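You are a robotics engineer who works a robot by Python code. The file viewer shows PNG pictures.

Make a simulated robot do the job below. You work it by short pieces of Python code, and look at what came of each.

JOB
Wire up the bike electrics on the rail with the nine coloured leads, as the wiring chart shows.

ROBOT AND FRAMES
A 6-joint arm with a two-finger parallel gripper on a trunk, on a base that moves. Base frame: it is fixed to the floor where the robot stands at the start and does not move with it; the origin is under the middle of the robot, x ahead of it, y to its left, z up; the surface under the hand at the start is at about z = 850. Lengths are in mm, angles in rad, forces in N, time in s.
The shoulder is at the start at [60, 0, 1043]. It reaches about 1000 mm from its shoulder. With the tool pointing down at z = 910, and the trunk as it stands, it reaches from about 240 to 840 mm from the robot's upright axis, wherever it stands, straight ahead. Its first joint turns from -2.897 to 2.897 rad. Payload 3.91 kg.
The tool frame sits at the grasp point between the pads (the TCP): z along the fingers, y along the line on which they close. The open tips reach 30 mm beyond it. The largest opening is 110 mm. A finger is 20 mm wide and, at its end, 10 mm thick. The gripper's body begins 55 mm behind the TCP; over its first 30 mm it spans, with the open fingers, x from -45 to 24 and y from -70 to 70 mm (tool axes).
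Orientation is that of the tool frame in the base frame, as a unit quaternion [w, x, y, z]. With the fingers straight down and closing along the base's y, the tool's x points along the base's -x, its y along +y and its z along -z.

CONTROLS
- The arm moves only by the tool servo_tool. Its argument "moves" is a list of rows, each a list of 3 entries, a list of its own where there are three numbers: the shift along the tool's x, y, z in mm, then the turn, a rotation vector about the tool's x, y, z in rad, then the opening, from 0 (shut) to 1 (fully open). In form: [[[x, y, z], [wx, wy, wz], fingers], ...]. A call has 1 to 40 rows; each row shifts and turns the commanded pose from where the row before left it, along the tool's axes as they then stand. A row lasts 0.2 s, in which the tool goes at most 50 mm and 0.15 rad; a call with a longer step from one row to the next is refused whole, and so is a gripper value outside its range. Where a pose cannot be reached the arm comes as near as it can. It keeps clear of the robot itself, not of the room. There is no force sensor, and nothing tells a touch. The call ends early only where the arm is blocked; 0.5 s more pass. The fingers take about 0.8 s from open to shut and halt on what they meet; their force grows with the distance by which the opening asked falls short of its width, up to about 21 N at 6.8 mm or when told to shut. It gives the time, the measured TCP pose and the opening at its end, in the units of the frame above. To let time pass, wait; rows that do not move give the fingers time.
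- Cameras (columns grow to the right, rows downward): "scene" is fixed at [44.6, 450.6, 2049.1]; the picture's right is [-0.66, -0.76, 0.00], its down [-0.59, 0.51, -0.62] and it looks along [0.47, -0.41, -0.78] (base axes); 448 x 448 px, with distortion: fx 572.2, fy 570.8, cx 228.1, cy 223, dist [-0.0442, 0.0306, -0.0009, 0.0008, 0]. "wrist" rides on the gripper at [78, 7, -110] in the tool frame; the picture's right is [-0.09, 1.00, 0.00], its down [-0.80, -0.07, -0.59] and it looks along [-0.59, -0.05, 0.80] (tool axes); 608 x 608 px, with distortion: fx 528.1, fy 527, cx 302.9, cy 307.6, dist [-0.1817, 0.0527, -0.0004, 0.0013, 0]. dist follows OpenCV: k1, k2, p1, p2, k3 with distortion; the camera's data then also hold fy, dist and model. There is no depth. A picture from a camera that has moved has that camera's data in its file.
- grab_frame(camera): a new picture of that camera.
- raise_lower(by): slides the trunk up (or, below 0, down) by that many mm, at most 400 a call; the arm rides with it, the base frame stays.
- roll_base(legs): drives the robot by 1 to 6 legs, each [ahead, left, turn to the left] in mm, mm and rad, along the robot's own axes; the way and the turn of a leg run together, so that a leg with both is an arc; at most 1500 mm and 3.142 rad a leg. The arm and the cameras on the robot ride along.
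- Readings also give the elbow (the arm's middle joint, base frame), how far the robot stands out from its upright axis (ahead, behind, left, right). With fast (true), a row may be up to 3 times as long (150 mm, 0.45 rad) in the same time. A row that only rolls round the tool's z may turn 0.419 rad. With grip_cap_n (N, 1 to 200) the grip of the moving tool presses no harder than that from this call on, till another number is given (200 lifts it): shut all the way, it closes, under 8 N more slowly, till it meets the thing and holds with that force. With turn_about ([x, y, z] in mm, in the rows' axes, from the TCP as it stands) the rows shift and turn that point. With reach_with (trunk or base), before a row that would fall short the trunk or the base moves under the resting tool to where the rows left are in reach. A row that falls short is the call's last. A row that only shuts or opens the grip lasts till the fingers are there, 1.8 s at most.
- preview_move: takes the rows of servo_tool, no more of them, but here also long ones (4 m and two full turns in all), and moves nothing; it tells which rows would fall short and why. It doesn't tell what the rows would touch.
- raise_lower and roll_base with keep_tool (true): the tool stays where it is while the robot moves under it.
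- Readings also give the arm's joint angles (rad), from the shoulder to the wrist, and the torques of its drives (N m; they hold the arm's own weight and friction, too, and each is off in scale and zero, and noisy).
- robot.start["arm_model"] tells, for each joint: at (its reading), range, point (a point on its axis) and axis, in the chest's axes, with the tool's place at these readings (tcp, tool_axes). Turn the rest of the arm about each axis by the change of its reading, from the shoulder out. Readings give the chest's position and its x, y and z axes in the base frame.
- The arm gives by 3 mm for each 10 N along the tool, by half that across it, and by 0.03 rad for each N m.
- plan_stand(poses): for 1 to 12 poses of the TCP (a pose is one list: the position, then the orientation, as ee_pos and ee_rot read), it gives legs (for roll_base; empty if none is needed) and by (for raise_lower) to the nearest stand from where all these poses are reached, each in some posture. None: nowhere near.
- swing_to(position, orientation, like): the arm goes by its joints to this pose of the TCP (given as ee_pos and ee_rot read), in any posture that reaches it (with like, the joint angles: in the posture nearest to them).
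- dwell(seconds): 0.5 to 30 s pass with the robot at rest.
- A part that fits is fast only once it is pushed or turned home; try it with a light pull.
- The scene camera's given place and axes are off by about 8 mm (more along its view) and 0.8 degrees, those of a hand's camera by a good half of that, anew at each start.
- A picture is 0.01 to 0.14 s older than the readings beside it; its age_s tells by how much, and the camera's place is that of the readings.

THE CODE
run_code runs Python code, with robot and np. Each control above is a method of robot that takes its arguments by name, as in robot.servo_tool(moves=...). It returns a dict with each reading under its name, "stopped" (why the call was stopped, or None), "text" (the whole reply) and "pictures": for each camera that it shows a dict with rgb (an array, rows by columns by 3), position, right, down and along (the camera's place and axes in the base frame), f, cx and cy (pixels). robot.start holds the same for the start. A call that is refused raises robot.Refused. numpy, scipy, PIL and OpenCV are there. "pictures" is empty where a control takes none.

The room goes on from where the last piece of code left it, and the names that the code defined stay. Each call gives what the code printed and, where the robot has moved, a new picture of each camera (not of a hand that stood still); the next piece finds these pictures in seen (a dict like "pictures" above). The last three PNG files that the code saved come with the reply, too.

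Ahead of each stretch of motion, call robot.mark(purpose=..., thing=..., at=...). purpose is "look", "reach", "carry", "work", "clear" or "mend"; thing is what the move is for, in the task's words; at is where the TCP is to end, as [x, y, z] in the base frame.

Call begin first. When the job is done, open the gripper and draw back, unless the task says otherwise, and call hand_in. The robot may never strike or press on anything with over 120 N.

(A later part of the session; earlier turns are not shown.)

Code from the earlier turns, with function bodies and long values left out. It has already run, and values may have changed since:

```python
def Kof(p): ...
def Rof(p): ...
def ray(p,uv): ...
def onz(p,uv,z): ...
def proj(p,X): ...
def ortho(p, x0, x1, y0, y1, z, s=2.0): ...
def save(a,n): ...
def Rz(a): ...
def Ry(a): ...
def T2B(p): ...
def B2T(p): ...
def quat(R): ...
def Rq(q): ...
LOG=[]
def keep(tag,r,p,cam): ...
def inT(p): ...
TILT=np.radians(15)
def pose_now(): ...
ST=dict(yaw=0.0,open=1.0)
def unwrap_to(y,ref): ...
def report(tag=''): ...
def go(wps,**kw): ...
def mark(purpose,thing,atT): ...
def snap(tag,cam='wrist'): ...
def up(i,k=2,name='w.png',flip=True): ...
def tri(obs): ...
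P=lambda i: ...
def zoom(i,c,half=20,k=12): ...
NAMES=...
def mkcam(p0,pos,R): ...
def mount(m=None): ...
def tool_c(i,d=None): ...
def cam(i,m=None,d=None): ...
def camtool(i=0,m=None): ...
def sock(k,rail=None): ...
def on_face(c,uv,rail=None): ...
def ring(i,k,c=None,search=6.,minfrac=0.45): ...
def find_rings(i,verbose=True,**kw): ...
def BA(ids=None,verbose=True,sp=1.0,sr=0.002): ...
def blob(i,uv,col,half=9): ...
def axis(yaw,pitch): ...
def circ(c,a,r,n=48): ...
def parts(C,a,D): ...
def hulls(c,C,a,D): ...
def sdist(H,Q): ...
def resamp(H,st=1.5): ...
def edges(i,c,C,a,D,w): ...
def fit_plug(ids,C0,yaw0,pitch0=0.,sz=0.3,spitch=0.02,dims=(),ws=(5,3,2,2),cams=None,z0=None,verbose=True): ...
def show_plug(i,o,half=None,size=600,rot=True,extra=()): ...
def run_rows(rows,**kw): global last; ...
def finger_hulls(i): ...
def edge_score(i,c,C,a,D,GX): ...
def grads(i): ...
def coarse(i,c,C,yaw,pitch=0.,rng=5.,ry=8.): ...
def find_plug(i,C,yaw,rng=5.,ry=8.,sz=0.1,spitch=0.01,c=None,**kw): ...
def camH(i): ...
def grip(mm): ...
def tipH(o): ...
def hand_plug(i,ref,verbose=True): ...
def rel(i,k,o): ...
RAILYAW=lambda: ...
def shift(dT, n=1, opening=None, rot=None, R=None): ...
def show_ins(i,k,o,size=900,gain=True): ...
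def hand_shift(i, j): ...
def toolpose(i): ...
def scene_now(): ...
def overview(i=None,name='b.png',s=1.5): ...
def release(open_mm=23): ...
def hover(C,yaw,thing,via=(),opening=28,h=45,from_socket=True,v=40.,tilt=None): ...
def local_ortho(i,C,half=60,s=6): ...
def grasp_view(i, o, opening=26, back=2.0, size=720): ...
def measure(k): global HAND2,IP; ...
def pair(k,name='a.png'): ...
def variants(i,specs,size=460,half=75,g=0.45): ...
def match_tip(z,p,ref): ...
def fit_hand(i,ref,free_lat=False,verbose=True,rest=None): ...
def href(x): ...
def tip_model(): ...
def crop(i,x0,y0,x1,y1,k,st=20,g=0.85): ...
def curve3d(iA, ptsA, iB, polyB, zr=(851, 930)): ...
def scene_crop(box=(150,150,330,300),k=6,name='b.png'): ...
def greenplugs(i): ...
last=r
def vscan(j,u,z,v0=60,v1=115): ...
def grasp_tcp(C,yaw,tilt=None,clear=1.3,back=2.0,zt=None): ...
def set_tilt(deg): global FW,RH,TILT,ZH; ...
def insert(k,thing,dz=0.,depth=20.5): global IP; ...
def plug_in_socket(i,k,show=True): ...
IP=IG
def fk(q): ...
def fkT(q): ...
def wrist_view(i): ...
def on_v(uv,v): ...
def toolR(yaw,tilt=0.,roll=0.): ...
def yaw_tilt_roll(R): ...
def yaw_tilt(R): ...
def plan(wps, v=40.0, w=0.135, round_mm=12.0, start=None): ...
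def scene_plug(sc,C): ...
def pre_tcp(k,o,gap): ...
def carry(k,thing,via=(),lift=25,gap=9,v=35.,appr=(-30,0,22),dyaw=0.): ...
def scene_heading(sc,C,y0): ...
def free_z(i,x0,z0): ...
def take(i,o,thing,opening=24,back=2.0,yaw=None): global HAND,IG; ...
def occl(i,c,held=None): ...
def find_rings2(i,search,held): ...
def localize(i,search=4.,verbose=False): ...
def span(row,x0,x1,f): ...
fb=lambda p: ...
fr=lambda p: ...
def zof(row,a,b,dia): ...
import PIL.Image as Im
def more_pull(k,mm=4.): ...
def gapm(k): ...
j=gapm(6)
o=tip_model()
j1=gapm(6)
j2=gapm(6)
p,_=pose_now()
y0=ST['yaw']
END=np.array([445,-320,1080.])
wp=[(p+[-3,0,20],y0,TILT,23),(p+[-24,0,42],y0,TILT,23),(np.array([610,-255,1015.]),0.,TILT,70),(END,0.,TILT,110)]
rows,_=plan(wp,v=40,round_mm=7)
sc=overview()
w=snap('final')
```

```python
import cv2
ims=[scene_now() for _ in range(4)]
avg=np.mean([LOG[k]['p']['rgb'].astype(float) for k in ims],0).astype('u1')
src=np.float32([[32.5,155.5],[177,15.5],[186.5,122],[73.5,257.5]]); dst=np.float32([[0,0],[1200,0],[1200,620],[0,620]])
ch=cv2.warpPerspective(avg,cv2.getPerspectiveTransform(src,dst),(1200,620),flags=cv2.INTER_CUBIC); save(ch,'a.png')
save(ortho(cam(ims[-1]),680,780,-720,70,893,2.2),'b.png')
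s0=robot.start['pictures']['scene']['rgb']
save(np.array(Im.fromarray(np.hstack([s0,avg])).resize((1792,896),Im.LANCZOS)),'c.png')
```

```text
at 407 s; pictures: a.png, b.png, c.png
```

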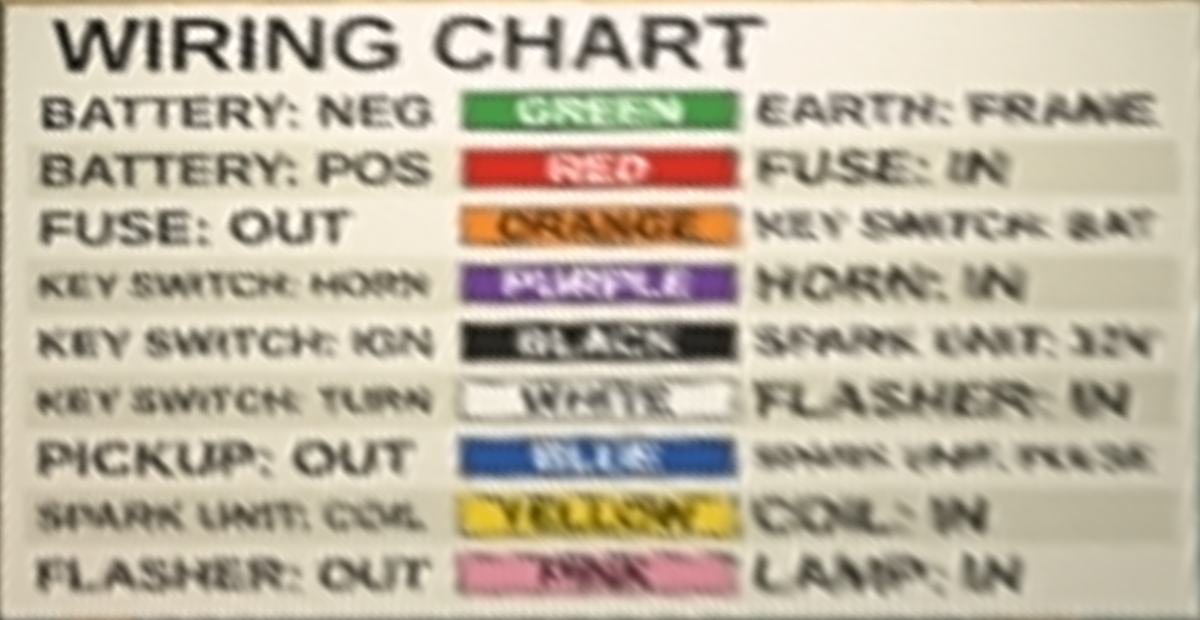

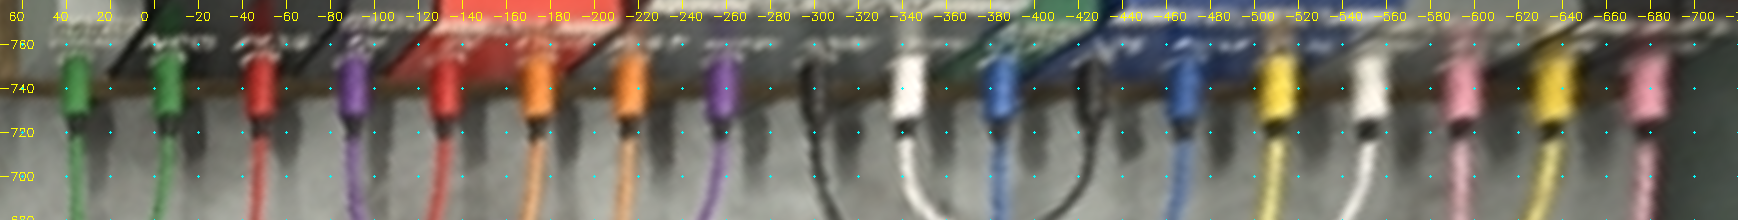

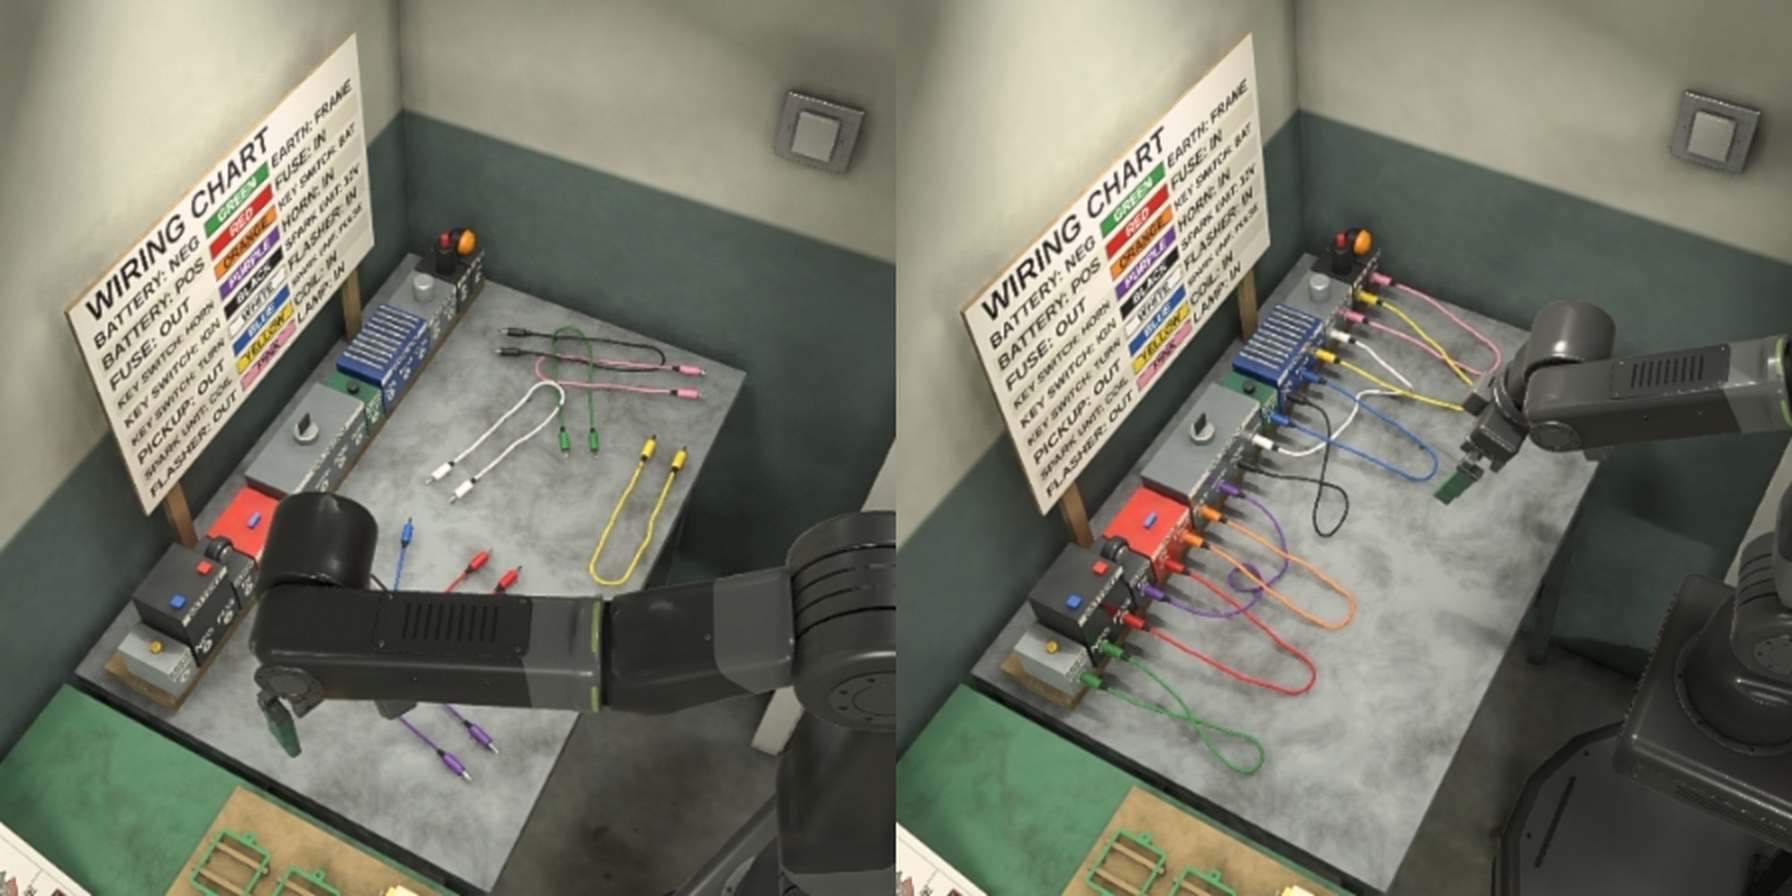

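Request:
hand_in()

```text
Handed in.
```

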